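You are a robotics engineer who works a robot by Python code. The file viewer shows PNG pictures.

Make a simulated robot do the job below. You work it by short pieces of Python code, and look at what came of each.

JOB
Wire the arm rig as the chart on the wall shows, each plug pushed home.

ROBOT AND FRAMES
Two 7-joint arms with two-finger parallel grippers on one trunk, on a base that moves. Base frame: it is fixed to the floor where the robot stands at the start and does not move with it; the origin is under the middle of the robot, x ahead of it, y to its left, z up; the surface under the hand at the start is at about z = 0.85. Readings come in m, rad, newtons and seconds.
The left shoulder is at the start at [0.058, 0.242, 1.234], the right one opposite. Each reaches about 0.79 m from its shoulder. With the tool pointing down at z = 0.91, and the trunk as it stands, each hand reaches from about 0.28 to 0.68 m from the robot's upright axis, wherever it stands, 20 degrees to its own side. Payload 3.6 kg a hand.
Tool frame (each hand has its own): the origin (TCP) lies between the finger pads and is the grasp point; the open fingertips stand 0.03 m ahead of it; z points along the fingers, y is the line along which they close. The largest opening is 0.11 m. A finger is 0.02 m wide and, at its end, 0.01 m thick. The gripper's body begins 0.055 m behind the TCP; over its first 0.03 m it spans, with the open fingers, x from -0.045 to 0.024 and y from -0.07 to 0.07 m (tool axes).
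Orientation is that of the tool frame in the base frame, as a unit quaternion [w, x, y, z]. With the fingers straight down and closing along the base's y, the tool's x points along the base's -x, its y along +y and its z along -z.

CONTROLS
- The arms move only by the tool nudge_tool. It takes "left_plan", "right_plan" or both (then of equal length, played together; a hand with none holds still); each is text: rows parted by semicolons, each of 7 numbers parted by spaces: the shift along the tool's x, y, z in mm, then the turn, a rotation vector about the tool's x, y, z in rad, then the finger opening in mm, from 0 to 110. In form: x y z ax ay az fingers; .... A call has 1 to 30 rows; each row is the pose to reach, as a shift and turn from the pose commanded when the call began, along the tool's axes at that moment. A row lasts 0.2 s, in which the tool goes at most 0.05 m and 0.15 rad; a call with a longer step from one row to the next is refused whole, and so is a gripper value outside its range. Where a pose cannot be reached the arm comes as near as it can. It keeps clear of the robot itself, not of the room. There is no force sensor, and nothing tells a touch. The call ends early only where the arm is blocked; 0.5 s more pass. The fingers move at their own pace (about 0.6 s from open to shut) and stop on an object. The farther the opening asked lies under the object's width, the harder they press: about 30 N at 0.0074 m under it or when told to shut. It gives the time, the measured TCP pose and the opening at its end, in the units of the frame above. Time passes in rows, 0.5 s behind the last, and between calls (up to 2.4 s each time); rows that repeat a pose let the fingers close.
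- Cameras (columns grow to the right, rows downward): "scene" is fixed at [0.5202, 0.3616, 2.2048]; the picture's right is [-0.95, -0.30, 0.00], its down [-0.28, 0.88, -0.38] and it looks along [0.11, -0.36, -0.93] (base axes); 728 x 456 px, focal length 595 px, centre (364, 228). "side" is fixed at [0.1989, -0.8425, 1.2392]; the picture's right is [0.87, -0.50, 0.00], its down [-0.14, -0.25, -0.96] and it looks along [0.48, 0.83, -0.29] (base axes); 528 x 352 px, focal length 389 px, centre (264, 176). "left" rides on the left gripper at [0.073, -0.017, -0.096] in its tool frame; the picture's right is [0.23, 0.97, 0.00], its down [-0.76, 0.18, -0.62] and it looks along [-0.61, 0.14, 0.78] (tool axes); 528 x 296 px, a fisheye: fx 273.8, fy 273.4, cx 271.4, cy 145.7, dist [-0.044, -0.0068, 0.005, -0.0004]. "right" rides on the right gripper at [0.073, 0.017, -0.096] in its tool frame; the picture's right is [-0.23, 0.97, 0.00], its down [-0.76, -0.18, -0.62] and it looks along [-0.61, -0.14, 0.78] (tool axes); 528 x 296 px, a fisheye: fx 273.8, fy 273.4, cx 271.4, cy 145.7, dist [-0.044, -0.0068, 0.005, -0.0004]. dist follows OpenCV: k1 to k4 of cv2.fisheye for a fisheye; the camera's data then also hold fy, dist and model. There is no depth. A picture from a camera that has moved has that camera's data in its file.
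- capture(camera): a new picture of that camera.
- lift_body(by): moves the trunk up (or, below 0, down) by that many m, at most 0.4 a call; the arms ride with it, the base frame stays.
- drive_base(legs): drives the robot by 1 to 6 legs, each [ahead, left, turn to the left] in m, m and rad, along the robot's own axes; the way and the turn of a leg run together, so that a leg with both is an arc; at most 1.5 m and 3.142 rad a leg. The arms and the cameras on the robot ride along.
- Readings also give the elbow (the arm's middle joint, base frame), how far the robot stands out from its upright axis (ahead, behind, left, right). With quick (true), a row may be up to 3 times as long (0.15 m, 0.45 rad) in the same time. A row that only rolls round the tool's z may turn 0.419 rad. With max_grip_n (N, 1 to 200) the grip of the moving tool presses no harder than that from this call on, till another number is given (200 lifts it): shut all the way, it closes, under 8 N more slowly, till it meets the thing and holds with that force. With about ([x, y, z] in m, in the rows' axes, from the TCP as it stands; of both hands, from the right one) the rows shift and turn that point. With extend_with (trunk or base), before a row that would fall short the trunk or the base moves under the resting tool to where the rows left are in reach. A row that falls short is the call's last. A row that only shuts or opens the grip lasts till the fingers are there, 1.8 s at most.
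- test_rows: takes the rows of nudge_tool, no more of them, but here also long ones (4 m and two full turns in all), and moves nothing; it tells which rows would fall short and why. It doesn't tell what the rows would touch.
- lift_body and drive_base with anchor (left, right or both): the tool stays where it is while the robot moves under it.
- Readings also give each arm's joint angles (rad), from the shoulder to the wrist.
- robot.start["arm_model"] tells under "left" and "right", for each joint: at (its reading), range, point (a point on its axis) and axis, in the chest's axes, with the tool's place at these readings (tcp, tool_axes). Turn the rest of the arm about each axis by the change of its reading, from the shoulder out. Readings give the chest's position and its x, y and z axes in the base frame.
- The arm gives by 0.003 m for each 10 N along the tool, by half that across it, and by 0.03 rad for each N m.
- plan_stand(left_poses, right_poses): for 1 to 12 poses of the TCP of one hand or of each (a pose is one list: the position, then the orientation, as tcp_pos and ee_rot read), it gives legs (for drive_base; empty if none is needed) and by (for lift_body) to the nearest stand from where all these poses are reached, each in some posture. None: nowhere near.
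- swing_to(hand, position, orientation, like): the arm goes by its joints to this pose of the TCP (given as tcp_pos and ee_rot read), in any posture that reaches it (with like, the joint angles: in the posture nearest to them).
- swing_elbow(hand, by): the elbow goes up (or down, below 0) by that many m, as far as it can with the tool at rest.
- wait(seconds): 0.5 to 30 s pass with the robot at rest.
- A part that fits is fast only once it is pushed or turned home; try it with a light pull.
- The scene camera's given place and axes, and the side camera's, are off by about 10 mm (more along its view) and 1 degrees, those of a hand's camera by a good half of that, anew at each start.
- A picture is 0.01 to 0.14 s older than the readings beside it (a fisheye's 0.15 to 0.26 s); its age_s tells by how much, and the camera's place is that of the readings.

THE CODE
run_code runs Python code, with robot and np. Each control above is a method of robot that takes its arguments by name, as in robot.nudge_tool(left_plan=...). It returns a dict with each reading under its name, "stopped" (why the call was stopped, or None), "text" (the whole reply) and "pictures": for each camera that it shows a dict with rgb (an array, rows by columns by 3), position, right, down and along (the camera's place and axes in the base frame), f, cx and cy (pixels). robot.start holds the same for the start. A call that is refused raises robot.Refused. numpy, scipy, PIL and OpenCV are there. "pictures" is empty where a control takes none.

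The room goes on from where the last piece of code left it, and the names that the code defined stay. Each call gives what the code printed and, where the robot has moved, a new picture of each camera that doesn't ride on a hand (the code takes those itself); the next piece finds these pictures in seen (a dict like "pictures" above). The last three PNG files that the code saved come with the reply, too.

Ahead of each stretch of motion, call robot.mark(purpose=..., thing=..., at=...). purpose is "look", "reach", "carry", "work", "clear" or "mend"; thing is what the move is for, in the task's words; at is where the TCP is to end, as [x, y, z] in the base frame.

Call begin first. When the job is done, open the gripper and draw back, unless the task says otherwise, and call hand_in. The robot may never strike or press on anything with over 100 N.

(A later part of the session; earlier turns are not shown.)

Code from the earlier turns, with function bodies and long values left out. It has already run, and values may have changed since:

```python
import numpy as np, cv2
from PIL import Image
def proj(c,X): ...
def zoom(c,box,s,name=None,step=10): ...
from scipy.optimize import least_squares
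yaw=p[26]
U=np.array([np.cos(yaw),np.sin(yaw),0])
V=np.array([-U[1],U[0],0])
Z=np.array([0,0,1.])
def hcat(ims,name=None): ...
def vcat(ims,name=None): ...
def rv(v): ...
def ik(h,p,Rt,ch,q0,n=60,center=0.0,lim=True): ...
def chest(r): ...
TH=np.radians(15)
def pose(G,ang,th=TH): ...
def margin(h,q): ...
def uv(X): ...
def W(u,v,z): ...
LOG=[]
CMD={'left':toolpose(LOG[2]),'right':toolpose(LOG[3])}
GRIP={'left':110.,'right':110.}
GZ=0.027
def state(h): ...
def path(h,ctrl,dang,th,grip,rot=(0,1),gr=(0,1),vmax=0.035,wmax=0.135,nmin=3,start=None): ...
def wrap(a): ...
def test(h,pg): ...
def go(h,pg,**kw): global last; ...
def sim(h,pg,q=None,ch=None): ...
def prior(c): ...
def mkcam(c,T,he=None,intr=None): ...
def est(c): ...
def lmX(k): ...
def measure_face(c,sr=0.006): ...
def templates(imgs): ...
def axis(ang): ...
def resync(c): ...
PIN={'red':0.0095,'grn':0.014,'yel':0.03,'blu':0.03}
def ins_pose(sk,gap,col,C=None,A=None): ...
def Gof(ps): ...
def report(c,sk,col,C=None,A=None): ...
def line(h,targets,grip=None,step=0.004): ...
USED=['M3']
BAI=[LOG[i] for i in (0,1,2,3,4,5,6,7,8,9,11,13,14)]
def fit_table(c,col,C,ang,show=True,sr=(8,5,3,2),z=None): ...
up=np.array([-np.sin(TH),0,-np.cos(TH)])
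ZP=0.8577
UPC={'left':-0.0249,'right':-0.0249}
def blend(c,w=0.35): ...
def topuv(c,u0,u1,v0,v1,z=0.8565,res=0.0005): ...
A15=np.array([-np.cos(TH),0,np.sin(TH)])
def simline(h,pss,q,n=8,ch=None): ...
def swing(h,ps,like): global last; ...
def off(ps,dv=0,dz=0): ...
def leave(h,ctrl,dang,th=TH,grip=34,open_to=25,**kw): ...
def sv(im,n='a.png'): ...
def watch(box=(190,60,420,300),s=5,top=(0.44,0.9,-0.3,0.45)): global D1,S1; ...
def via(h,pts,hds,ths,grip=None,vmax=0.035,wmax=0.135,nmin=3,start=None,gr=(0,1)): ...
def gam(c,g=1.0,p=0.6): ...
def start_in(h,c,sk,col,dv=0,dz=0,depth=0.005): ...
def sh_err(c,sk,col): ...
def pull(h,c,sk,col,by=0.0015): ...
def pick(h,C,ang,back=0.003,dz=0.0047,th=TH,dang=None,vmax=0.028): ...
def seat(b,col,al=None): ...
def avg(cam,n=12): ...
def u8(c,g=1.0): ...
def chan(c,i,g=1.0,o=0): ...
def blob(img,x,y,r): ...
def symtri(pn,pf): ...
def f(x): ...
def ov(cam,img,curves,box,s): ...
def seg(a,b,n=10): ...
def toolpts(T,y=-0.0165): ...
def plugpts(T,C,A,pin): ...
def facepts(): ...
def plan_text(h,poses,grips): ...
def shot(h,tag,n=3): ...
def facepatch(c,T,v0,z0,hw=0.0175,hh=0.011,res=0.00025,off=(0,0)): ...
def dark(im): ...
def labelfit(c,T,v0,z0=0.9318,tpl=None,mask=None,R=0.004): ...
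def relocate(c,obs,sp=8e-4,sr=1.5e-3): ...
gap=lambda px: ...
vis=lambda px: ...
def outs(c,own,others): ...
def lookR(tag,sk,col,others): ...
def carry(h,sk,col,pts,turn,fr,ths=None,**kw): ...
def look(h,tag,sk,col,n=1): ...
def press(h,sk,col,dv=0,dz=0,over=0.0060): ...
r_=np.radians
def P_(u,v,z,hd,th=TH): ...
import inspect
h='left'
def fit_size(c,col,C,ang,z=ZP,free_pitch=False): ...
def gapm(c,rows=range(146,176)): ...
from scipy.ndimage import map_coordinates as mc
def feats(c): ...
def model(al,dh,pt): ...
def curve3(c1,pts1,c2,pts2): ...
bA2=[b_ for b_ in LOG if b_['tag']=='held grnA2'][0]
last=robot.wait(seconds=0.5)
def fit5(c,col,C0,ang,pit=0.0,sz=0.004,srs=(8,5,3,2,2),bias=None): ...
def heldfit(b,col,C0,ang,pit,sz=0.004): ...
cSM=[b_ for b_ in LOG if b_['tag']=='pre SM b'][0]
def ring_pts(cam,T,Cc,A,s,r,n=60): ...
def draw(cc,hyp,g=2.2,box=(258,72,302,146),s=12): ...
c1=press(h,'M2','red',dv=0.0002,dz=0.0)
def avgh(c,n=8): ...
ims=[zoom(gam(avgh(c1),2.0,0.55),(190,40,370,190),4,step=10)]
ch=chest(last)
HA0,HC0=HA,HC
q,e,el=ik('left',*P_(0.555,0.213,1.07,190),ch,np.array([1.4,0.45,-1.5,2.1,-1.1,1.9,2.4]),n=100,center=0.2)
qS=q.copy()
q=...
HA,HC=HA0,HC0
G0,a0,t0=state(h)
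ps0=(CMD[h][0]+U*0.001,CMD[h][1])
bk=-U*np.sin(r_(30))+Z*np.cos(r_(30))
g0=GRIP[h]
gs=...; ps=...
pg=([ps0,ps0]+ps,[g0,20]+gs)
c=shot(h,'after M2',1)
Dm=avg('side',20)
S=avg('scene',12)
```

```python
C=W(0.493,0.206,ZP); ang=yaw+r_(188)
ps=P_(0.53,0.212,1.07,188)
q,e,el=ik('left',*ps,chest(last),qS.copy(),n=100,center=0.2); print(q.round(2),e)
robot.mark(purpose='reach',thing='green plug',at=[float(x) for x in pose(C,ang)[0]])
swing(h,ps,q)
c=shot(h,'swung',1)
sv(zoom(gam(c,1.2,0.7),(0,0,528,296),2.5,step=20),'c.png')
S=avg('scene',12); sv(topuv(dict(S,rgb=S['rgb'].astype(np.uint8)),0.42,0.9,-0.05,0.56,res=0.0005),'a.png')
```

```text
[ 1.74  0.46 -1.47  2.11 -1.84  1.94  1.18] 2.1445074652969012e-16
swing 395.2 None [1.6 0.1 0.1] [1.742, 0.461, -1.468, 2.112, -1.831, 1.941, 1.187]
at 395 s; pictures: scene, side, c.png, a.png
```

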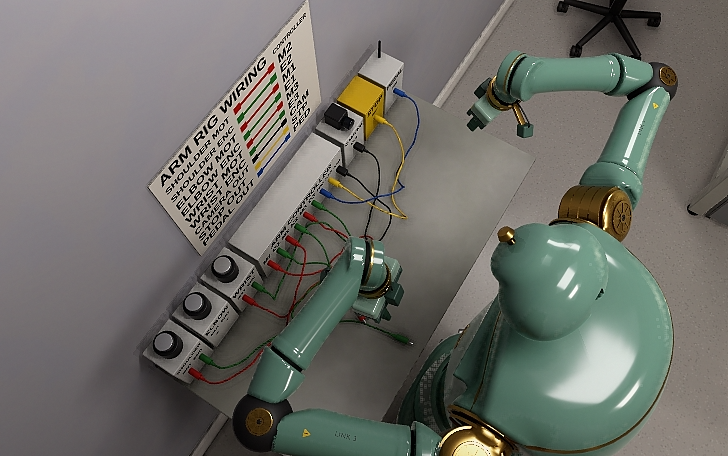

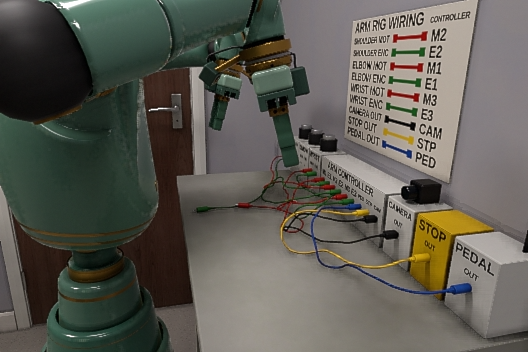

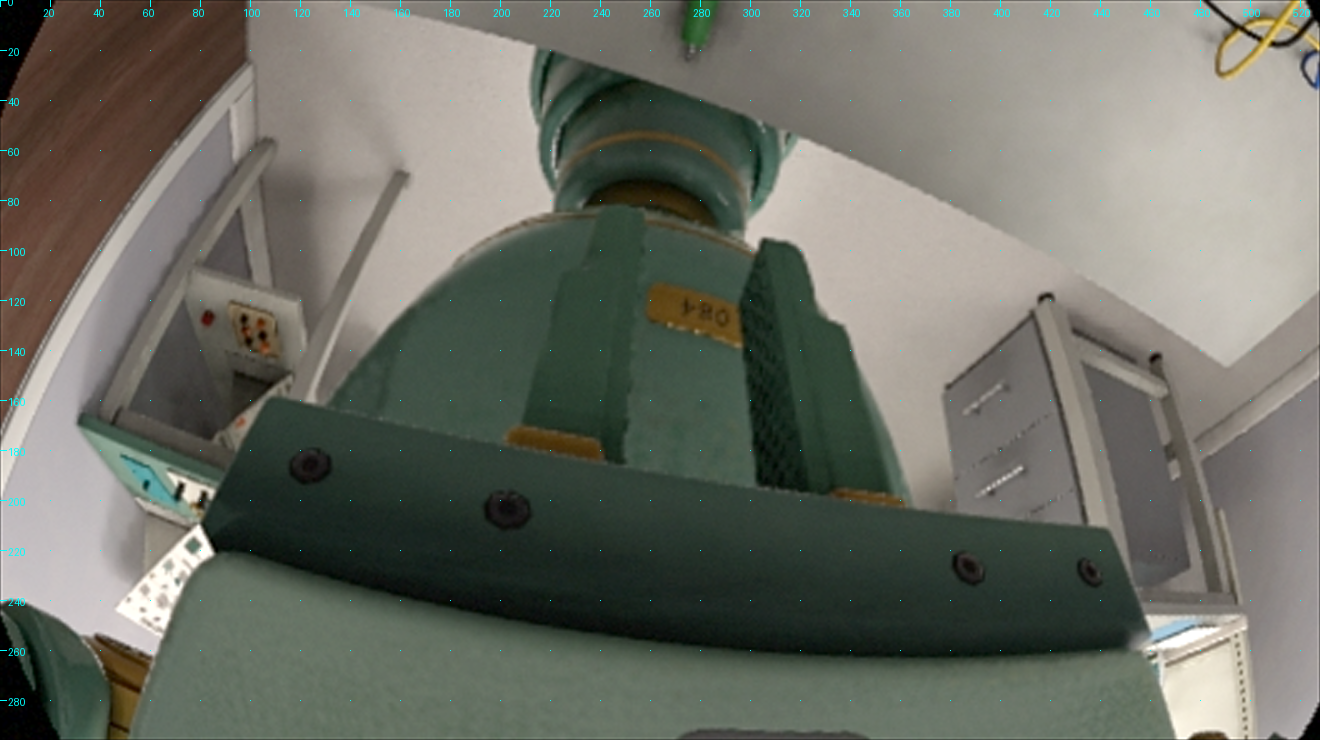

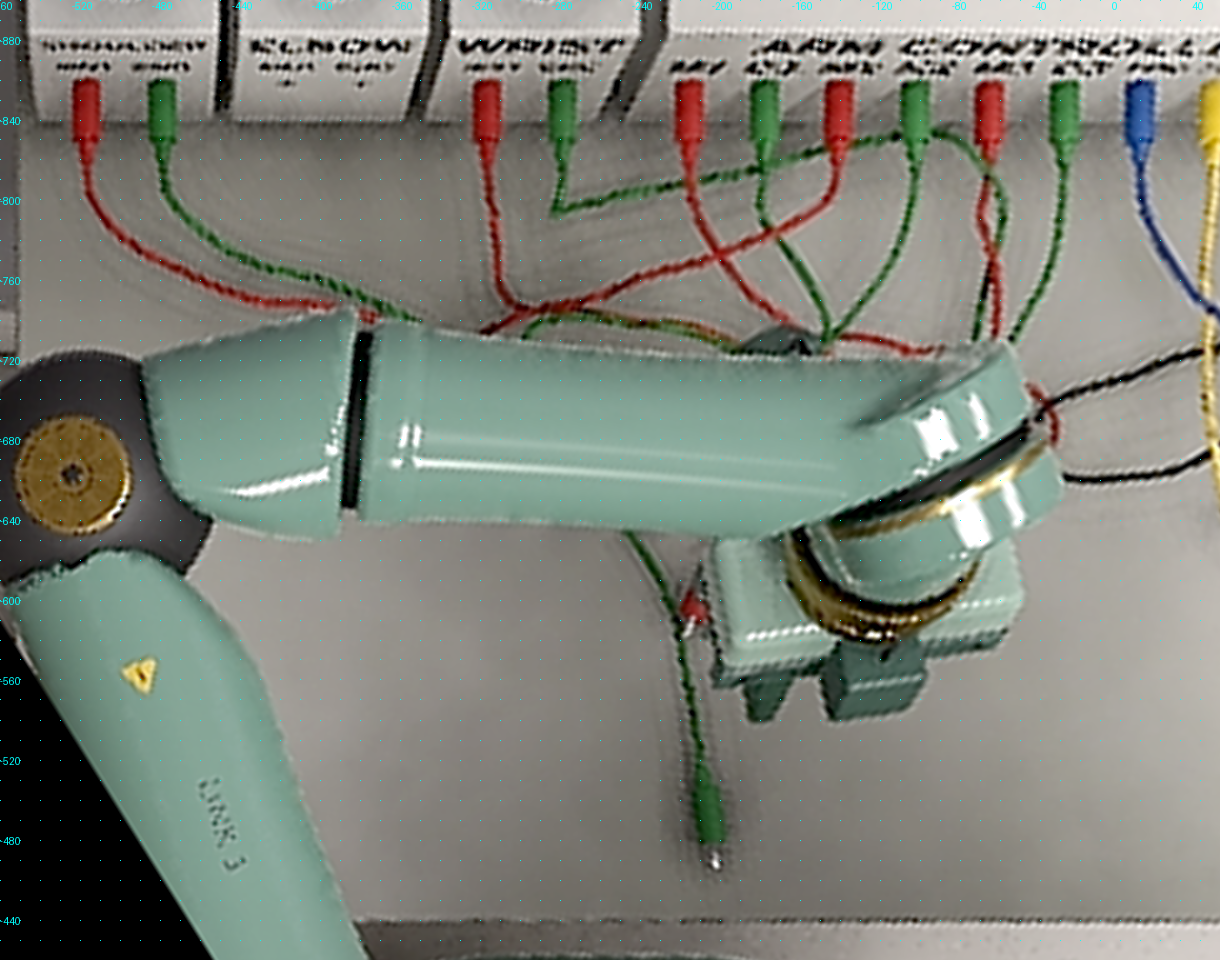

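```python
G0,a0,t0=state(h)
Gh=np.array([C[0],C[1],0.925])-axis(ang)*0.008
pg=path(h,[Gh+Z*0.06,Gh],wrap(ang-a0),TH,30)
test(h,pg); go(h,pg)
last=robot.wait(seconds=0.5)
c=shot(h,'hover grnB2',1)
C,ang,im=fit_table(c,'grn',C,ang,z=ZP)
sv(im,'c.png')
assert np.linalg.norm(C-W(0.493,0.206,ZP))<0.008
blend(c); resync(c)
pick(h,C,ang,dz=0.0046,back=0.002,vmax=0.024)
b=shot(h,'held grnB2',1)
r=seat(b,'grn'); print(feats(b))
p0,R0=prior(b); print(uv(p0+GZ*R0[:,2]).round(4),b['grip'])
bB1=[b_ for b_ in LOG if b_['tag']=='held grnB1'][0]
sv(hcat([zoom(gam(x_,1.8,0.55),(255,65,305,145),7) for x_ in (bA2,bB1,b)]),'a.png')
S=avg('scene',12); sv(topuv(dict(S,rgb=S['rgb'].astype(np.uint8)),0.56,0.88,0.0,0.5,res=0.0004),'b.png')
```

```text
7 rows: every row is in reach
t 397.2 stopped None err uvz mm [-1.3 -0.8 -0.6] grip 0.0295 q [1.461, 0.438, -1.7, 2.157, -2.124, 1.703, 1.339]
plug uv [0.493  0.2058 0.8577] heading -170.6 moved [ 0.  -0.2  0. ] n 36 rms 0.32
shift [ -5.   -0.1 -70.4] turn 1.2
t 399.8 stopped None err uvz mm [ 0.  -0.2  0.3] grip 0.0126 q [1.333, 0.426, -1.801, 2.07, -2.253, 1.599, 1.353]
0.008 held C [-5.64  0.37 27.28] yaw/pitch [-0.001  0.   ] n 9 rms 0.15 along 12.51 
0.0105 held C [-5.65  0.37 27.28] yaw/pitch [-0.001  0.   ] n 9 rms 0.15 along 12.52 
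0.013 held C [-5.65  0.37 27.29] yaw/pitch [-0.001  0.   ] n 9 rms 0.15 along 12.52 
(np.float64(77.2), np.float64(102.1), np.float64(137.35), np.float64(60.15))
[0.495  0.2065 0.8551] 0.0126
at 400 s; pictures: scene, side, c.png, a.png, b.png
```

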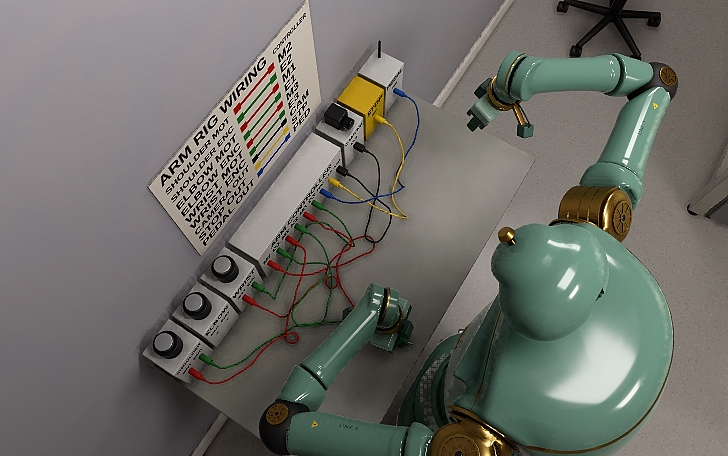

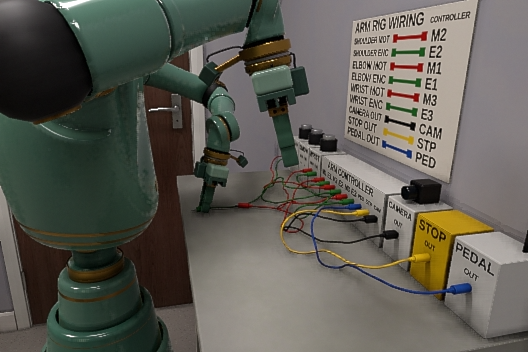

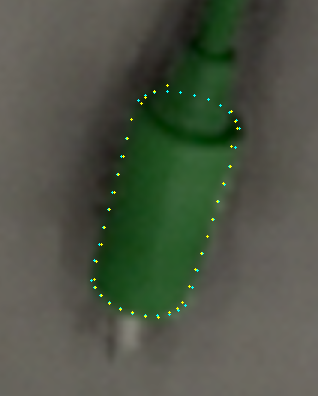

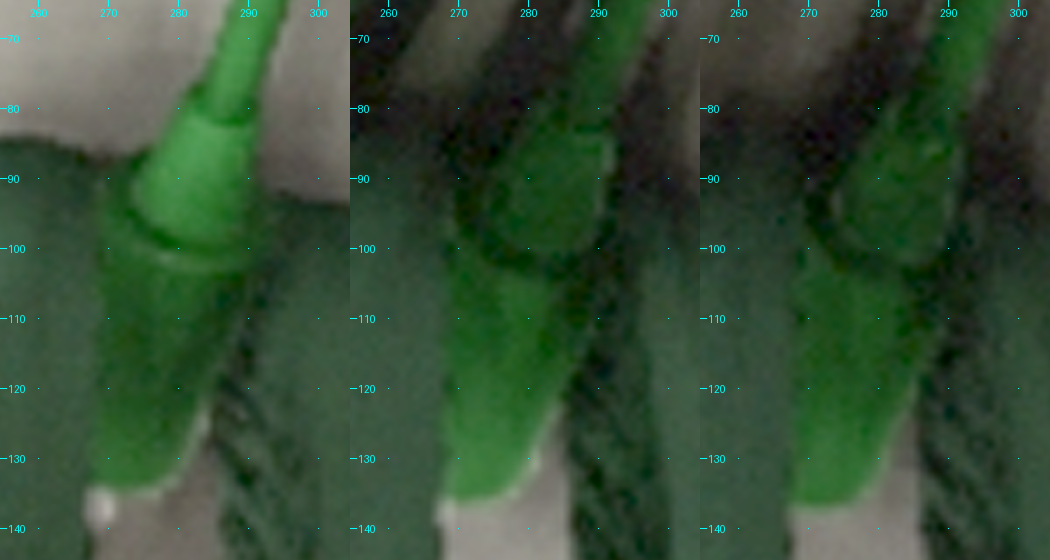

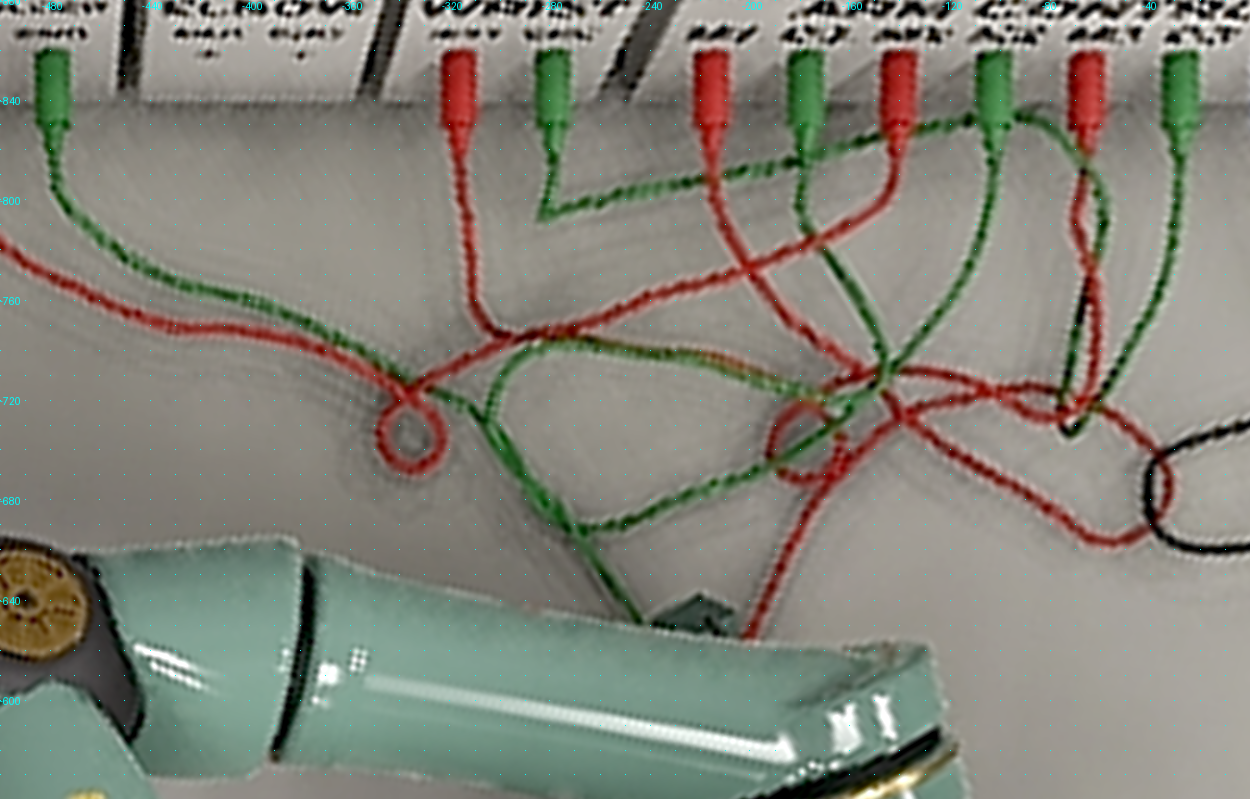

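```python
pt=r_(0.5); HA=A15*np.cos(pt)+up*np.sin(pt); HC=A15*0.0117+up*(UPC[h]+0.0001)
G0,a0,t0=state(h); turn=wrap(yaw-a0); turn=turn-2*np.pi if turn>0 else turn; print(np.degrees(turn))
pts=[W(0.505,0.217,0.89),W(0.555,0.30,0.96),W(0.65,0.385,0.99),W(0.742,0.395,0.975),W(0.783,0.386,0.935)]
pg=carry(h,'EE','grn',pts,turn,[0.02,0.22,0.56,0.90,1.0],vmax=0.03,wmax=0.145)
print(len(pg[0]))
go(h,pg)
c=look(h,'pre EE','EE','grn'); print(feats(c))
print({k:v.round(2) for k,v in c['rlm'].items()})
sv(zoom(gam(c,1.2,0.7),(0,0,528,296),2.4,step=20),'c.png')
watch(box=(200,140,360,240),s=7,top=(0.42,0.9,0.0,0.6))
```

```text
-189.41859829575813
30 rows; lowest 0.861
sim end q [ 1.76  0.65 -2.06  1.55 -2.03  1.15 -2.47] min margin 0.38 err 0.0000 elbow [0.55 0.56 1.24]
30 rows: every row is in reach
30
t 406.4 stopped None err uvz mm [1.3 0.3 0.6] grip 0.0126 q [1.84, 0.616, -2.187, 1.552, -1.939, 1.049, -2.433]
located on ['lM1', 'lE1'] max res 0.08 shift [-0.5 -0.2 -0.6]
shoulder-socket uvz mm [-19.87  -0.25   0.91] tip [-5.87 -0.31  0.98] axis [ 1.    -0.004  0.005] | vs cmd [ 1.  -0.1  0.8]
(np.float64(77.55), np.float64(100.2), np.float64(137.25), np.float64(59.7))
{'lM1': array([-0.02,  0.04]), 'lE1': array([ 0.02, -0.08])}
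at 406 s; pictures: scene, side, c.png, b.png, a.png
```

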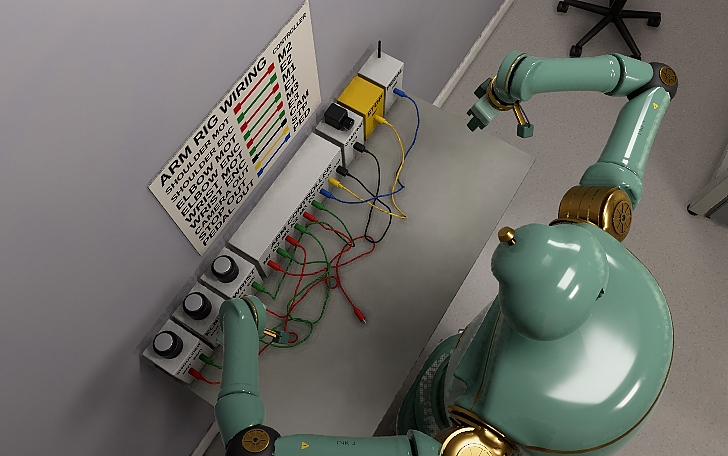

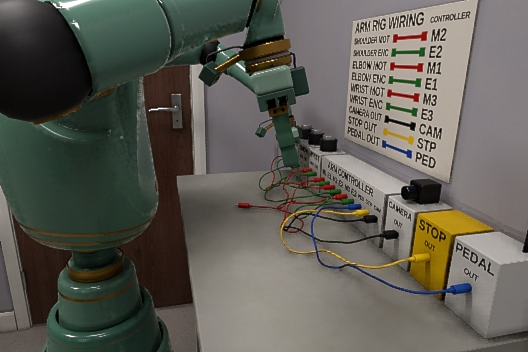

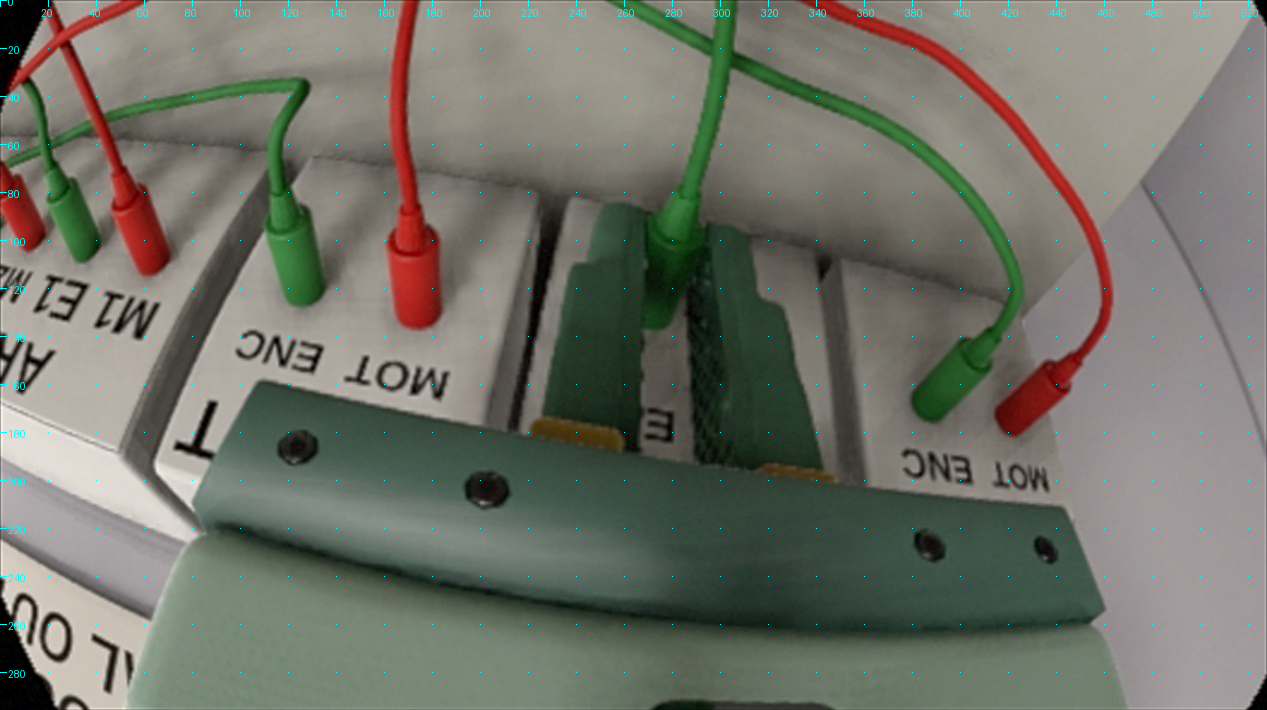

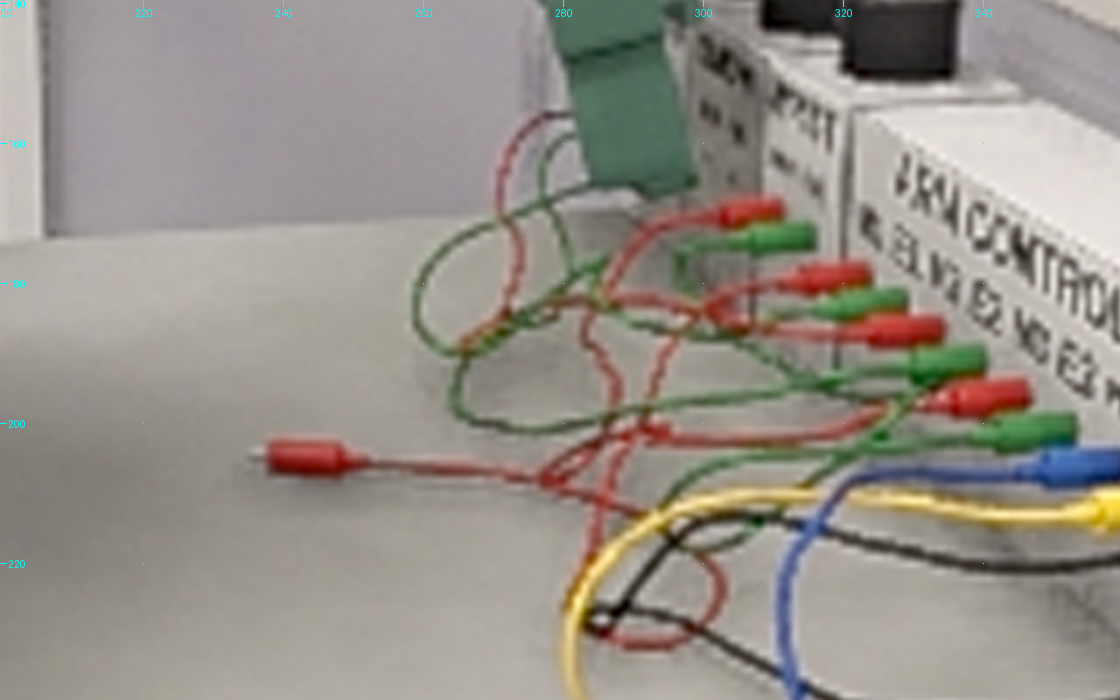

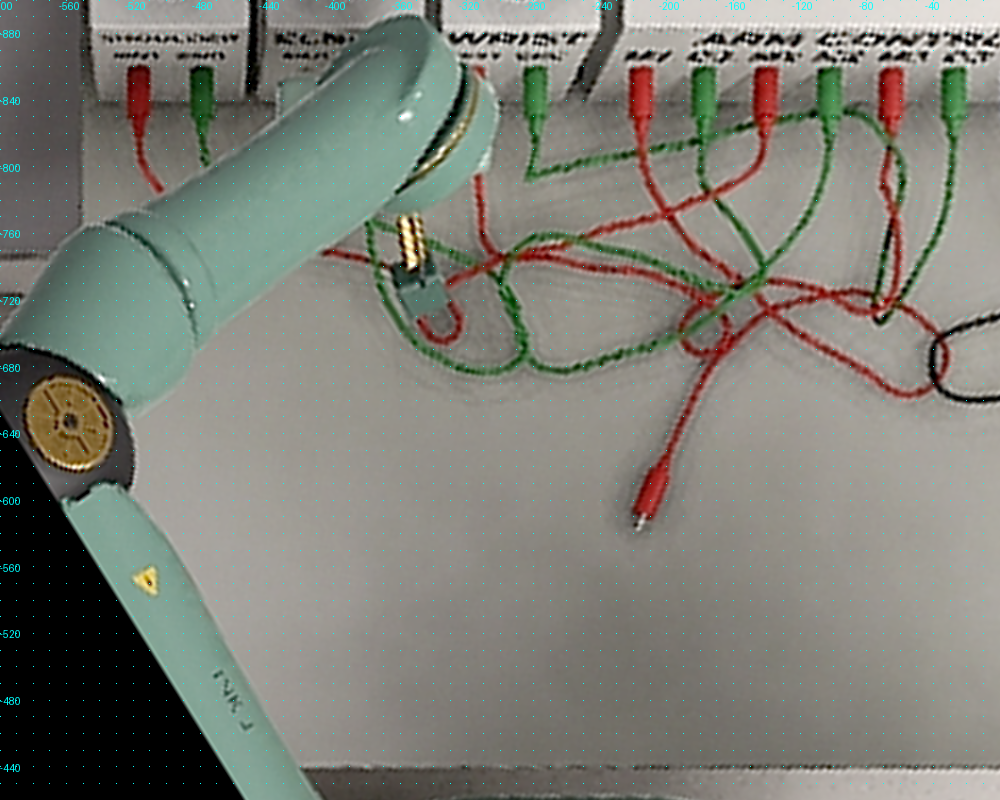

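```python
def patch(c,k,dv=(-0.017,0.017),dz=(0.012,0.031),res=0.0002,sh=(0,0)):
    vs=np.arange(dv[1],dv[0]-1e-9,-res); zs=np.arange(dz[1],dz[0]-1e-9,-res)
    X=lmX(k)+V*(vs[None,:,None]+sh[0])+Z*(zs[:,None,None]+sh[1]); q=proj(est(c),X.reshape(-1,3)).reshape(len(zs),len(vs),2)
    g=c['rgb'].astype(np.float32).mean(2); return mc(g,[q[...,1],q[...,0]],order=3,mode='nearest'),q
from scipy.ndimage import gaussian_filter as gf
def nrm(p): return p/ (gf(cv2.dilate(p.astype(np.float32),np.ones((21,21))),8)+1e-3)
cREF=cSM
TPL={'E':nrm(patch(cREF,'EE')[0]),'M':nrm(patch(cREF,'EM')[0])}
def handmask(q):
    x,y=q[...,0],q[...,1]
    body=y>156+(x-108)*0.158
    fl=(x<269)&(x>243-(y-105)*0.30); fr=(x>284.5)&(x<319+(y-120)*0.40)
    return ~(body|((fl|fr)&(y>80))|(x<3)|(x>524))
def labels(c,ks):
    o={}
    for k in ks:
        T=TPL[k[1]]; p,q=patch(c,k); m=handmask(q)
        if m.mean()<0.15: continue
        def f(s):
            p,_=patch(c,k,sh=s[:2]); p=np.where(m,p,np.median(p[m])); p=gf(nrm(p),1.5); t=gf(T,1.5+abs(s[4])); return (p-(s[2]*t+s[3]))[m][::3]
        s=least_squares(f,[0,0,1,0,0.5],x_scale=[1e-4,1e-4,.1,.1,.5],diff_step=None,jac='3-point',bounds=([-.003,-.003,.2,-1,0],[.003,.003,3,1,8]))
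        vs=np.linspace(0.017,-0.017,m.shape[1]); w=(m*(T<0.7)).sum(0); vc=(vs*w).sum()/max(w.sum(),1)
        X=lmX(k)+Z*0.022+V*vc; o[k]=(X,proj(est(c),(X+V*s.x[0]+Z*s.x[1])[None])[0],m.mean())
        print('   ',k,'shift v,z mm',(s.x[:2]*1e3).round(2),'vis %.2f rms %.3f gain %.2f'%(m.mean(),np.std(s.fun),s.x[2]))
    return o
def relocate(c,ks,it=2):
    p0,R0_=prior(c)
    for _ in range(it):
        o=labels(c,ks); o2=measure_face(c)
        X=np.array([o[k][0] for k in o]+[lmX(k) for k in o2]); px=np.array([o[k][1] for k in o]+[o2[k] for k in o2]); sg=np.array([0.2 if o[k][2]>0.6 else 0.4 for k in o]+[0.15]*len(o2))
        def f(x): return np.r_[((proj(mkcam(c,(p0+x[:3],rv(x[3:])@R0_)),X)-px)/sg[:,None]).ravel(),x[:3]/7e-4,x[3:]/1.3e-3]
        x=least_squares(f,np.zeros(6),x_scale=1e-3,loss='soft_l1').x; c['T']=(p0+x[:3],rv(x[3:])@R0_)
    print('relocated',dict(zip(list(o)+list(o2),(proj(est(c),X)-px).round(2).tolist())),'shift',(uv(x[:3])*1e3).round(1))
cSE=[b_ for b_ in LOG if b_['tag']=='home SE'][0]
print('check on home SE'); _=labels(cSE,['EE','EM','WM','WE','SE'])
cE1=[b_ for b_ in LOG if b_['tag']=='home E1'][0]
print('check on home E1'); _=labels(cE1,['WM','WE'])
print('now'); ca=avgh(c); relocate(ca,['WM','WE','SE','SM','EE']); c['T']=ca['T']; report(c,'EE','grn')
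ims=[Image.fromarray(np.clip(nrm(patch(ca,k)[0])*220,0,255).astype(np.uint8)).resize((342,192)).convert('RGB') for k in ['WE','WM','EE']]
sv(vcat([hcat(ims),hcat([Image.fromarray(np.clip(TPL[k]*220,0,255).astype(np.uint8)).resize((342,192)).convert('RGB') for k in 'EME'])]),'a.png')
sv(hcat([zoom(gam(x_,1.8,0.55),(255,65,305,145),7) for x_ in ([b_ for b_ in LOG if b_['tag']=='pre SE'][-1],[b_ for b_ in LOG if b_['tag']=='pre E1'][-1],ca)]),'b.png')
```

```text
check on home SE
    EE shift v,z mm [-0.19  0.13] vis 1.00 rms 0.036 gain 1.02
    EM shift v,z mm [-0.12  0.19] vis 1.00 rms 0.035 gain 1.02
    WM shift v,z mm [0.71 0.22] vis 1.00 rms 0.031 gain 1.03
    WE shift v,z mm [0.59 0.18] vis 0.89 rms 0.036 gain 0.98
    SE shift v,z mm [-0.61  0.2 ] vis 0.26 rms 0.077 gain 1.04
check on home E1
    WM shift v,z mm [-0.79  0.19] vis 1.00 rms 0.056 gain 1.06
    WE shift v,z mm [-0.95  0.09] vis 1.00 rms 0.046 gain 1.06
now
    WM shift v,z mm [-0.99 -0.09] vis 0.84 rms 0.043 gain 1.01
    WE shift v,z mm [-1.22 -0.12] vis 0.96 rms 0.036 gain 1.02
    SE shift v,z mm [-1.38 -0.34] vis 0.81 rms 0.046 gain 1.04
    SM shift v,z mm [-1.17 -0.27] vis 0.89 rms 0.054 gain 1.06
    EE shift v,z mm [-1.4  -0.22] vis 0.21 rms 0.069 gain 0.95
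Traceback (most recent call last):
  File "code218", line 38, in <module>
    print('now'); ca=avgh(c); relocate(ca,['WM','WE','SE','SM','EE']); c['T']=ca['T']; report(c,'EE','grn')
                              ~~~~~~~~^^^^^^^^^^^^^^^^^^^^^^^^^^^^^^^
  File "code218", line 29, in relocate
    o=labels(c,ks); o2=measure_face(c)
                       ~~~~~~~~~~~~^^^
  File "code218", line 2, in patch
    vs=np.arange(dv[1],dv[0]-1e-9,-res); zs=np.arange(dz[1],dz[0]-1e-9,-res)
                 ~~^^^
TypeError: 'float' object is not subscriptable
at 406 s; pictures: none, as the robot has not moved
```

```python
import gc,types,dis,linecache
fs=[f for f in gc.get_objects() if isinstance(f,types.FunctionType) and f.__name__ in('patch','nrm','labels','draw','relocate','handmask') and f.__code__.co_filename.startswith('code')]
print([(f.__name__,f.__code__.co_filename) for f in fs])
def names(co):
    s=set(co.co_names)
    for k in co.co_consts:
        if isinstance(k,types.CodeType): s|=names(k)
    return s
for n,f in list(globals().items()):
    if isinstance(f,types.FunctionType) and f.__code__.co_filename.startswith('code'):
        u=names(f.__code__)&{'patch','nrm','labels','draw','mc','gf','TPL','feats','handmask'}
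        if u: print(n,f.__code__.co_filename,u)
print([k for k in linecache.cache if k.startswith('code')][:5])
dis.dis(measure_face)
```

```text
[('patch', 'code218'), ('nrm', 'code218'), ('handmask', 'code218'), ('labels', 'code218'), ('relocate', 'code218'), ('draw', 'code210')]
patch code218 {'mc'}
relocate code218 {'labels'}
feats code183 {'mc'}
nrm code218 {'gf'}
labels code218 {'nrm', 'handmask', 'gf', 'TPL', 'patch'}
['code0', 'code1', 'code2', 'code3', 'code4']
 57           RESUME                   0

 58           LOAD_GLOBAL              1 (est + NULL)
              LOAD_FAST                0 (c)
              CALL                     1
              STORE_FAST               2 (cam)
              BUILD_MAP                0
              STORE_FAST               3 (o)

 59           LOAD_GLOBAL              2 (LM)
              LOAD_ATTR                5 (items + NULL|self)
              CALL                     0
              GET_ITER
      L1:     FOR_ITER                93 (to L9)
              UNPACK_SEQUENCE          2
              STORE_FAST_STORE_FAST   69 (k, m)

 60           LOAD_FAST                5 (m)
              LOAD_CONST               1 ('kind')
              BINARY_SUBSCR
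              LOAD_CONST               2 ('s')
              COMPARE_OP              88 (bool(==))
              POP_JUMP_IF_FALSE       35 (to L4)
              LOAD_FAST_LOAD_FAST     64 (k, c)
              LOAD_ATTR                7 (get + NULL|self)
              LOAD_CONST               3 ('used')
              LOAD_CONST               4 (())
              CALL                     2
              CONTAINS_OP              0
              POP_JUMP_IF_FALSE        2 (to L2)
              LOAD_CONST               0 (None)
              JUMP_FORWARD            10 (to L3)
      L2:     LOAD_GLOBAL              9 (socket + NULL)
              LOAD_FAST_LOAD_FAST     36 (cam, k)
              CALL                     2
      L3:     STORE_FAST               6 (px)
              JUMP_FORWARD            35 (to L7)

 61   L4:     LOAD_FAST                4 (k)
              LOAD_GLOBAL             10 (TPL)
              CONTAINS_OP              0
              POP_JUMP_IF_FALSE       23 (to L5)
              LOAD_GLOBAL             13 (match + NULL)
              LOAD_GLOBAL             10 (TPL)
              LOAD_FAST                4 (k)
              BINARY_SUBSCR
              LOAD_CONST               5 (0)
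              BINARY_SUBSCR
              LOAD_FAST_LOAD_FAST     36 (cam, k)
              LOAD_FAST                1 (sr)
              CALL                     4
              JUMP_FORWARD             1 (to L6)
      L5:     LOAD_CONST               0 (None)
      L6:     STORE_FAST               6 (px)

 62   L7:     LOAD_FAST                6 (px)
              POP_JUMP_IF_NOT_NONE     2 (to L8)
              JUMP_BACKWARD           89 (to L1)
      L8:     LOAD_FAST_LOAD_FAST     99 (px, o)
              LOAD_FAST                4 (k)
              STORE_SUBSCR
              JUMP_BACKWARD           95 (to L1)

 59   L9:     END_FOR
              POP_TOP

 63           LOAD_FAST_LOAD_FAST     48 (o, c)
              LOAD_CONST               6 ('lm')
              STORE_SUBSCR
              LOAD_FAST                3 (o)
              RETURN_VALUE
at 406 s; pictures: none, as the robot has not moved
```

```python
import re
for k,v in linecache.cache.items():
    if k.startswith('code') and len(v)>2 and int(k[4:])<218:
        L=v[2]
        for i,l in enumerate(L):
            if re.match(r'\s*def (patch|templates|match|clean|norm|scale|socket)\(',l):
                j=i+1
                while j<len(L) and L[j].startswith(' '): j+=1
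                print('=====',k); print(''.join(L[i:j]))
            elif 'TPL' in l or re.search(r'(?<!def )templates\(',l): print('--',k,l.strip()[:220])
```

```text
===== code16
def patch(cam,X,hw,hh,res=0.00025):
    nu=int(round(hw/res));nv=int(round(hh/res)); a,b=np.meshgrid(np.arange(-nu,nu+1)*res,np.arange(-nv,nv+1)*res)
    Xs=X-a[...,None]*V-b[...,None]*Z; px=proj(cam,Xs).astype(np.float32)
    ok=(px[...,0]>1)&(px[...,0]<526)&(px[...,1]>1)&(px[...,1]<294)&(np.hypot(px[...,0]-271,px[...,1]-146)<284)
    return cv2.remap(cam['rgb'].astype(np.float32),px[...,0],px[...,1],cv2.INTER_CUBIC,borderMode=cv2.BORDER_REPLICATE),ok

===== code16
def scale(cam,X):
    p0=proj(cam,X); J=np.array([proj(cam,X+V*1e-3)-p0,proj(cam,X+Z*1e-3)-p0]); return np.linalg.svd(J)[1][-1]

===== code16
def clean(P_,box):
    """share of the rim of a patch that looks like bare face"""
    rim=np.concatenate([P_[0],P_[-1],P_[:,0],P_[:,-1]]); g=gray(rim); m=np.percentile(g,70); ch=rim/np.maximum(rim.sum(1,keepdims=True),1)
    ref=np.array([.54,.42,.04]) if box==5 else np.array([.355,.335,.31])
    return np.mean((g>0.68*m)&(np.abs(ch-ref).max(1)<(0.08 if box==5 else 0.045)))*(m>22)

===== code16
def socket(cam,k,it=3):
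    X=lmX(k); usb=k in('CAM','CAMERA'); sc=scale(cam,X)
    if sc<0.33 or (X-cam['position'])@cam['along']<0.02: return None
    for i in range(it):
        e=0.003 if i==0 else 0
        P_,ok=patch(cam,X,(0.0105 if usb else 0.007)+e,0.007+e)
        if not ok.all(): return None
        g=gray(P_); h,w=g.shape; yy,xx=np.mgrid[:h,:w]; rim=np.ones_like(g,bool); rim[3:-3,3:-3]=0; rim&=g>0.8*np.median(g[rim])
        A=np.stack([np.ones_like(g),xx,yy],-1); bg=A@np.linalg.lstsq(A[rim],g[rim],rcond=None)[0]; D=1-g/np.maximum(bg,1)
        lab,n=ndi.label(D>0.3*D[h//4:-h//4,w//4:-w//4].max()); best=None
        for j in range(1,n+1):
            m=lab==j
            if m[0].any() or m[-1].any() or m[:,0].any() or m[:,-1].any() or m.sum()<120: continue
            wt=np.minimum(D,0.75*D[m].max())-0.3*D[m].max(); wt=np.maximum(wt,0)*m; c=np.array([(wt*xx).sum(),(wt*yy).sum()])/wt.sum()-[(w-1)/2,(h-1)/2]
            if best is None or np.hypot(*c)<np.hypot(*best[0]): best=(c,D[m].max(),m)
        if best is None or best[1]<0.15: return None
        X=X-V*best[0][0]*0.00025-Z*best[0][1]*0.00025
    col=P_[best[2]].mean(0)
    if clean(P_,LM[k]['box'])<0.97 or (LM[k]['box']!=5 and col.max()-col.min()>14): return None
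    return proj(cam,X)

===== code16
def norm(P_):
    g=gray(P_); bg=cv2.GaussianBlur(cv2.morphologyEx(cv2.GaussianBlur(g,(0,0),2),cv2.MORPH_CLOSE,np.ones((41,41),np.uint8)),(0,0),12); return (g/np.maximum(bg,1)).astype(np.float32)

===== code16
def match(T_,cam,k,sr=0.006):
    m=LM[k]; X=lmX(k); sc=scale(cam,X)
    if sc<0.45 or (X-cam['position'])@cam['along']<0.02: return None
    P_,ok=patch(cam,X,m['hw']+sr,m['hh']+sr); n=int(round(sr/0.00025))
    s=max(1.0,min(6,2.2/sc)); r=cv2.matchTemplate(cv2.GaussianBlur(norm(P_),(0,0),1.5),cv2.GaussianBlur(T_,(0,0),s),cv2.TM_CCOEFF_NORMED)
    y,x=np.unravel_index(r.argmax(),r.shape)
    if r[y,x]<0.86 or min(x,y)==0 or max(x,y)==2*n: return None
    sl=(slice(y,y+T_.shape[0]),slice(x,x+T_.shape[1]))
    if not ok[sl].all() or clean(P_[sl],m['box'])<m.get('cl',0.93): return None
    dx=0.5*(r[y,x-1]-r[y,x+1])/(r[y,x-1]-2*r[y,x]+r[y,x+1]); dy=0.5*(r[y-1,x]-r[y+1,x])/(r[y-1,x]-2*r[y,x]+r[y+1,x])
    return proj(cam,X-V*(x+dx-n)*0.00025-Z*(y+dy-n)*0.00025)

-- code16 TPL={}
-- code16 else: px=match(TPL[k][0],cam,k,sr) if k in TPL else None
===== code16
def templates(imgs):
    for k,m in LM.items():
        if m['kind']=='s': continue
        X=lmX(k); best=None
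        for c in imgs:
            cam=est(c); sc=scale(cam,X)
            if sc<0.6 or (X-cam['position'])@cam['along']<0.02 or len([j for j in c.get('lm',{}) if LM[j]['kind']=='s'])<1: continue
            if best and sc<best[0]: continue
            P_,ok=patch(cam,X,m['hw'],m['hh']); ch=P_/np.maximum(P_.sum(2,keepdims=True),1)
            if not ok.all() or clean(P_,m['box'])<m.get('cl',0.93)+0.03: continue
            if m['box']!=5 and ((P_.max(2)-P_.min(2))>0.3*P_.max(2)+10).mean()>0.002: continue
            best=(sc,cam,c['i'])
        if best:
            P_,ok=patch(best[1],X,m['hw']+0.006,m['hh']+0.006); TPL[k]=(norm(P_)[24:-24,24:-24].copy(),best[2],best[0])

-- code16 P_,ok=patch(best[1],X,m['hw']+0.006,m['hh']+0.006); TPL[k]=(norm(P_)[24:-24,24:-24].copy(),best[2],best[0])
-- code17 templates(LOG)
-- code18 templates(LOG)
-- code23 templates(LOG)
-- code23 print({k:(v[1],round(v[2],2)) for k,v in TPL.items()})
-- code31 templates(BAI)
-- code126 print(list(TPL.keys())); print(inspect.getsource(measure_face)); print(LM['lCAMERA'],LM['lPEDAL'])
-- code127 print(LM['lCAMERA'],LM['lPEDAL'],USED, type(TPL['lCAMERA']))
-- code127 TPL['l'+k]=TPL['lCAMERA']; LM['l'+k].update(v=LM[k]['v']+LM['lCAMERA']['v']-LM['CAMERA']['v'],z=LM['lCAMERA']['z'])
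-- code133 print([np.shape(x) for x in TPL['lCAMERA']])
at 406 s; pictures: none, as the robot has not moved
```

```python
lpatch=patch; LTPL=TPL
L=linecache.cache['code16'][2]; i=[n for n,l in enumerate(L) if l.startswith('def patch(')][0]; exec(''.join(L[i:i+5]))
TPL={}
good=[b_ for b_ in LOG if b_['hand']=='left' and b_['tag'] in('home E1','pull E1','home E2 b','in E2','pre E1','home M2','in E1','hover grnA2')]+list(BAI)
templates(good); print({k:(v[1],round(float(v[2]),2)) for k,v in TPL.items()})
def labels(c,ks,vb=True):
    o={}
    for k in ks:
        T=LTPL[k[1]]; p,q=lpatch(c,k); m=handmask(q)
        if m.mean()<0.12: continue
        def f(s):
            p,_=lpatch(c,k,sh=s[:2]); p=np.where(m,p,np.median(p[m])); p=gf(nrm(p),1.5); t=gf(T,1.5+abs(s[4])); return (p-(s[2]*t+s[3]))[m][::3]
        s=least_squares(f,[0,0,1,0,0.5],x_scale=[1e-4,1e-4,.1,.1,.5],jac='3-point',bounds=([-.003,-.003,.2,-1,0],[.003,.003,3,1,8]))
        vs=np.linspace(0.017,-0.017,m.shape[1]); w=(m*(T<0.7)).sum(0); vc=(vs*w).sum()/max(w.sum(),1)
        X=lmX(k)+Z*0.022+V*vc; o[k]=(X,proj(est(c),(X+V*s.x[0]+Z*s.x[1])[None])[0],m.mean(),s.x[:2]*1e3)
    if vb: print('   ',c['tag'],{k:(v[3].round(2).tolist(),round(float(v[2]),2)) for k,v in o.items()})
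    return o
for tg,ks in [('pre SE',['SE','SM','EM','EE','WM']),('in SE',['SE','EM','EE','WM']),('pull SE',['SE','EM','EE','WM','WE']),('pull SM',['SM','SE','EM','EE']),('pre SM b',['SM','SE']),('pre WE',['WE','WM','EE','EM','SE']),('pull WE',['WE','WM','EE','EM','SE']),('pull WM',['WM','WE','EE','EM','SE','SM'])]:
    cc=[b_ for b_ in LOG if b_['tag']==tg][-1]; labels(cc,ks)
labels(ca,['EE','WM','WE','SE','SM']); report(ca,'EE','grn')
```

```text
{'lSM': (115, 0.63), 'lEE': (99, 0.98), 'lWM': (25, 0.74), 'lWE': (128, 0.93), 'lM1': (26, 1.05), 'lE1': (118, 1.1), 'lM2': (11, 1.09), 'lE2': (128, 1.39), 'lM3': (137, 1.44), 'lE3': (120, 1.37), 'lPED': (9, 1.37), 'lSTP': (9, 1.14), 'lCAM': (28, 1.08), 'lCAMERA': (4, 0.74), 'lSTOP': (28, 1.21), 'lPEDAL': (28, 0.67), 't0': (11, 1.36), 't1': (120, 1.31), 't2': (137, 1.31), 't3': (128, 1.31), 't4': (49, 0.82), 't5': (49, 1.09), 't6': (13, 0.9)}
    pre SE {'SE': ([-0.3, 0.15], 0.2), 'EM': ([-0.16, 0.13], 0.77), 'EE': ([-0.32, 0.06], 0.88), 'WM': ([0.44, 0.09], 1.0)}
    in SE {'SE': ([-1.02, -0.18], 0.25), 'EM': ([-0.19, -0.02], 1.0), 'EE': ([-0.04, 0.02], 1.0), 'WM': ([1.18, 0.18], 1.0)}
    pull SE {'SE': ([-0.65, 0.15], 0.26), 'EM': ([-0.21, 0.11], 1.0), 'EE': ([-0.24, 0.04], 1.0), 'WM': ([0.84, 0.11], 1.0), 'WE': ([0.9, 0.07], 0.88)}
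    pull SM {'SM': ([-0.58, 0.18], 0.26), 'SE': ([-0.48, 0.02], 0.93), 'EM': ([-0.03, 0.07], 1.0), 'EE': ([-0.09, 0.02], 1.0)}
    pre SM b {'SM': ([-0.78, 0.02], 0.24), 'SE': ([-0.52, -0.05], 0.86)}
    pre WE {'WE': ([-0.62, -0.01], 0.21), 'EE': ([-0.89, 0.13], 0.85), 'EM': ([-0.6, 0.21], 0.93), 'SE': ([-0.78, 0.14], 1.0)}
    pull WE {'WE': ([-0.57, -0.12], 0.26), 'WM': ([-0.15, -0.16], 0.25), 'EE': ([-0.55, -0.16], 1.0), 'EM': ([-0.16, -0.08], 1.0), 'SE': ([-0.22, -0.1], 1.0)}
    pull WM {'WM': ([-0.36, -0.1], 0.26), 'WE': ([-0.75, -0.2], 0.92), 'EE': ([-0.61, -0.14], 0.99), 'EM': ([-0.12, -0.11], 1.0), 'SE': ([0.02, -0.12], 1.0), 'SM': ([0.47, 0.05], 1.0)}
    pre EE {'EE': ([-1.4, -0.22], 0.21), 'WM': ([-0.99, -0.09], 0.84), 'WE': ([-1.22, -0.12], 0.96), 'SE': ([-1.38, -0.34], 0.81), 'SM': ([-1.17, -0.27], 0.89)}
shoulder-socket uvz mm [-19.87  -0.25   0.91] tip [-5.87 -0.31  0.98] axis [ 1.    -0.004  0.005] | vs cmd [ 1.  -0.1  0.8]
at 406 s; pictures: none, as the robot has not moved
```

```python
pSE=[b_ for b_ in LOG if b_['tag']=='pre SE'][-1]; pE1=[b_ for b_ in LOG if b_['tag']=='pre E1'][-1]; pE2=[b_ for b_ in LOG if b_['tag']=='pre E2'][-1]
print(feats(pSE),feats(pE1),feats(pE2),feats(ca))
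sv(hcat([draw(pSE,(9.4,0.7,-2.4),1.6,s=8),draw(pE2,(9.85,-0.4,0),1.6,s=8),draw(pE1,(10.9,0,0),1.6,s=8),draw(ca,(11.0,0.2,-2.5),1.6,s=8)]),'a.png')
Dm=avg('side',30); sv(zoom(gam(Dm,1.8,0.7),(280,155,315,177),32,step=2),'b.png')
```

```text
(np.float64(77.95), np.float64(99.95), np.float64(136.55), np.float64(58.6)) (np.float64(78.85), np.float64(101.35), np.float64(136.0), np.float64(57.15)) (np.float64(78.05), np.float64(99.65), np.float64(134.65), np.float64(56.6)) (np.float64(77.6), np.float64(100.2), np.float64(137.2), np.float64(59.6))
at 406 s; pictures: a.png, b.png
```

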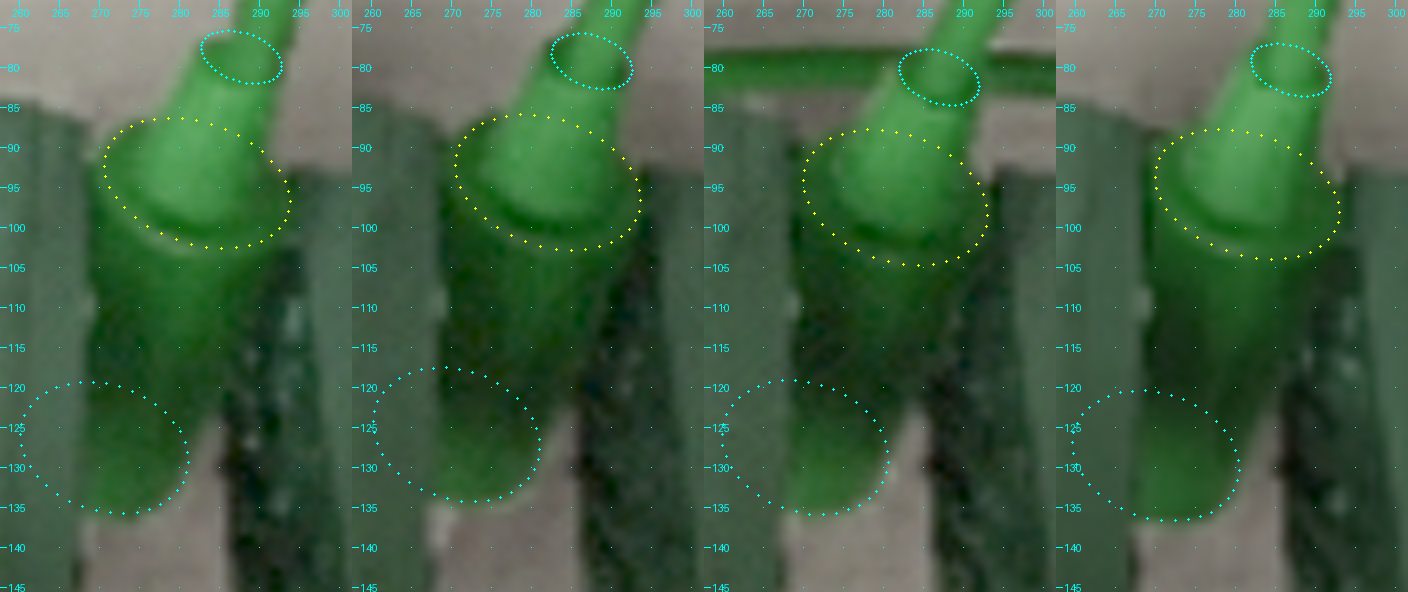

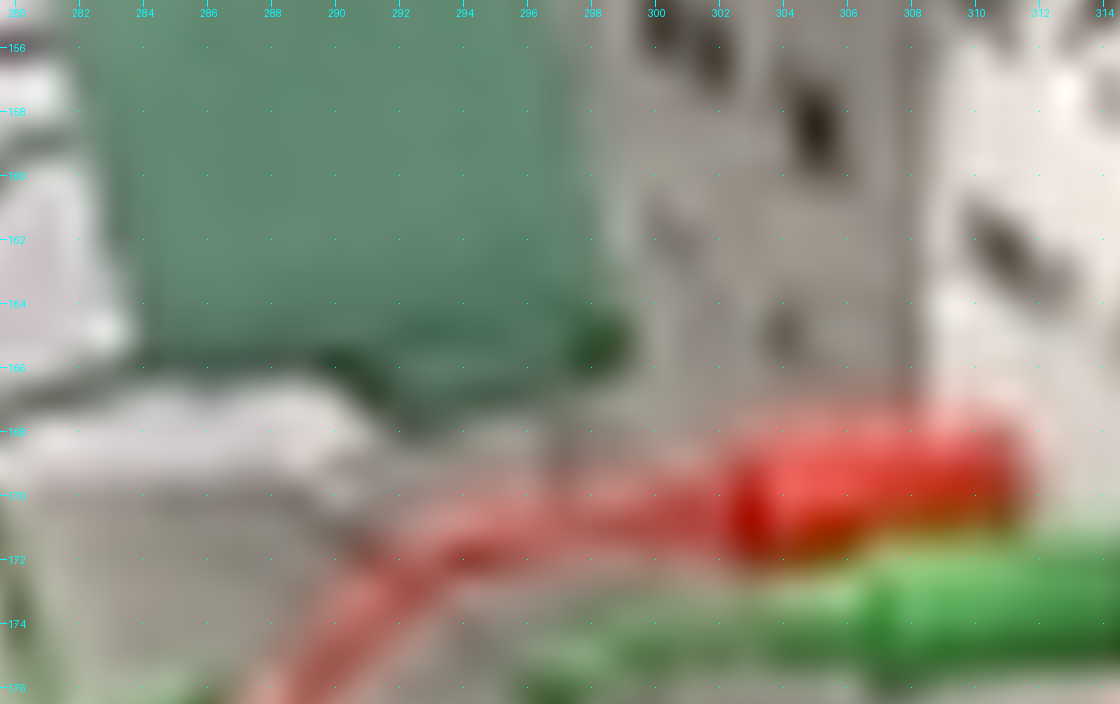

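```python
pt=r_(2.0); HA=A15*np.cos(pt)+up*np.sin(pt); HC=A15*0.0114+up*(UPC[h]+0.00045)
c['T']=(c['T'][0]+V*0.00095+Z*0.0002,c['T'][1]); report(c,'EE','grn')
def lab_look(tag,sk,col,cal):
    """picture located on the far landmarks, then trimmed sideways and in height on the labels"""
    c=look(h,tag,sk,col); o=labels(avgh(c,4),list(cal)); w=np.array([2.0 if k==sk else 1.0 for k in o])
    d=np.array([o[k][3]-[cal[k],0] for k in o]); d=(d*w[:,None]).sum(0)/w.sum()
    c['T']=(c['T'][0]-V*d[0]*1e-3-Z*d[1]*1e-3,c['T'][1]); print('   trim',(-d).round(2)); report(c,sk,col); return c
CALEE={'EE':-0.55,'WM':-0.1,'WE':-0.15,'SE':-0.2,'SM':0.1}
robot.mark(purpose='work',thing='green plug into ELBOW ENC',at=[float(x) for x in ins_pose('EE',0,'grn')[0]])
resync(c); go(h,line(h,[off(ins_pose('EE',PIN['grn']+0.0025,'grn'),0,-0.0002),off(ins_pose('EE',PIN['grn']-0.005,'grn'),0,-0.0002)],step=0.003))
c=lab_look('in EE','EE','grn',CALEE); print(feats(c))
sv(zoom(gam(c,1.3,0.6),(180,60,340,200),6),'a.png')
```

```text
shoulder-socket uvz mm [-20.17   0.7    1.81] tip [-6.18  0.64  2.25] axis [ 0.999 -0.004  0.031] | vs cmd [1.  0.8 1. ]
t 407.6 stopped None err uvz mm [ 0.8 -0.5  0.5] grip 0.0126 q [1.819, 0.574, -2.173, 1.454, -1.862, 1.084, -2.531]
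located on ['lWE', 'lM1'] max res 0.99 shift [-2.  -0.8 -0.9]
shoulder-socket uvz mm [-9.95 -1.54 -0.91] tip [ 4.05 -1.54 -1.01] axis [ 1.    -0.    -0.007] | vs cmd [-0.8 -1.7 -0.6]
    in EE {'EE': ([-2.0, 0.07], 0.25), 'WM': ([-1.06, 0.07], 0.99), 'WE': ([-0.91, 0.02], 1.0), 'SE': ([-2.86, 0.15], 1.0), 'SM': ([-2.92, 0.27], 1.0)}
   trim [ 1.72 -0.11]
shoulder-socket uvz mm [-9.95  0.18 -1.02] tip [ 4.05  0.17 -1.11] axis [ 1.    -0.    -0.007] | vs cmd [-0.8  0.1 -0.7]
(np.float64(78.95), np.float64(100.25), np.float64(136.65), np.float64(57.7))
at 408 s; pictures: scene, side, a.png
```

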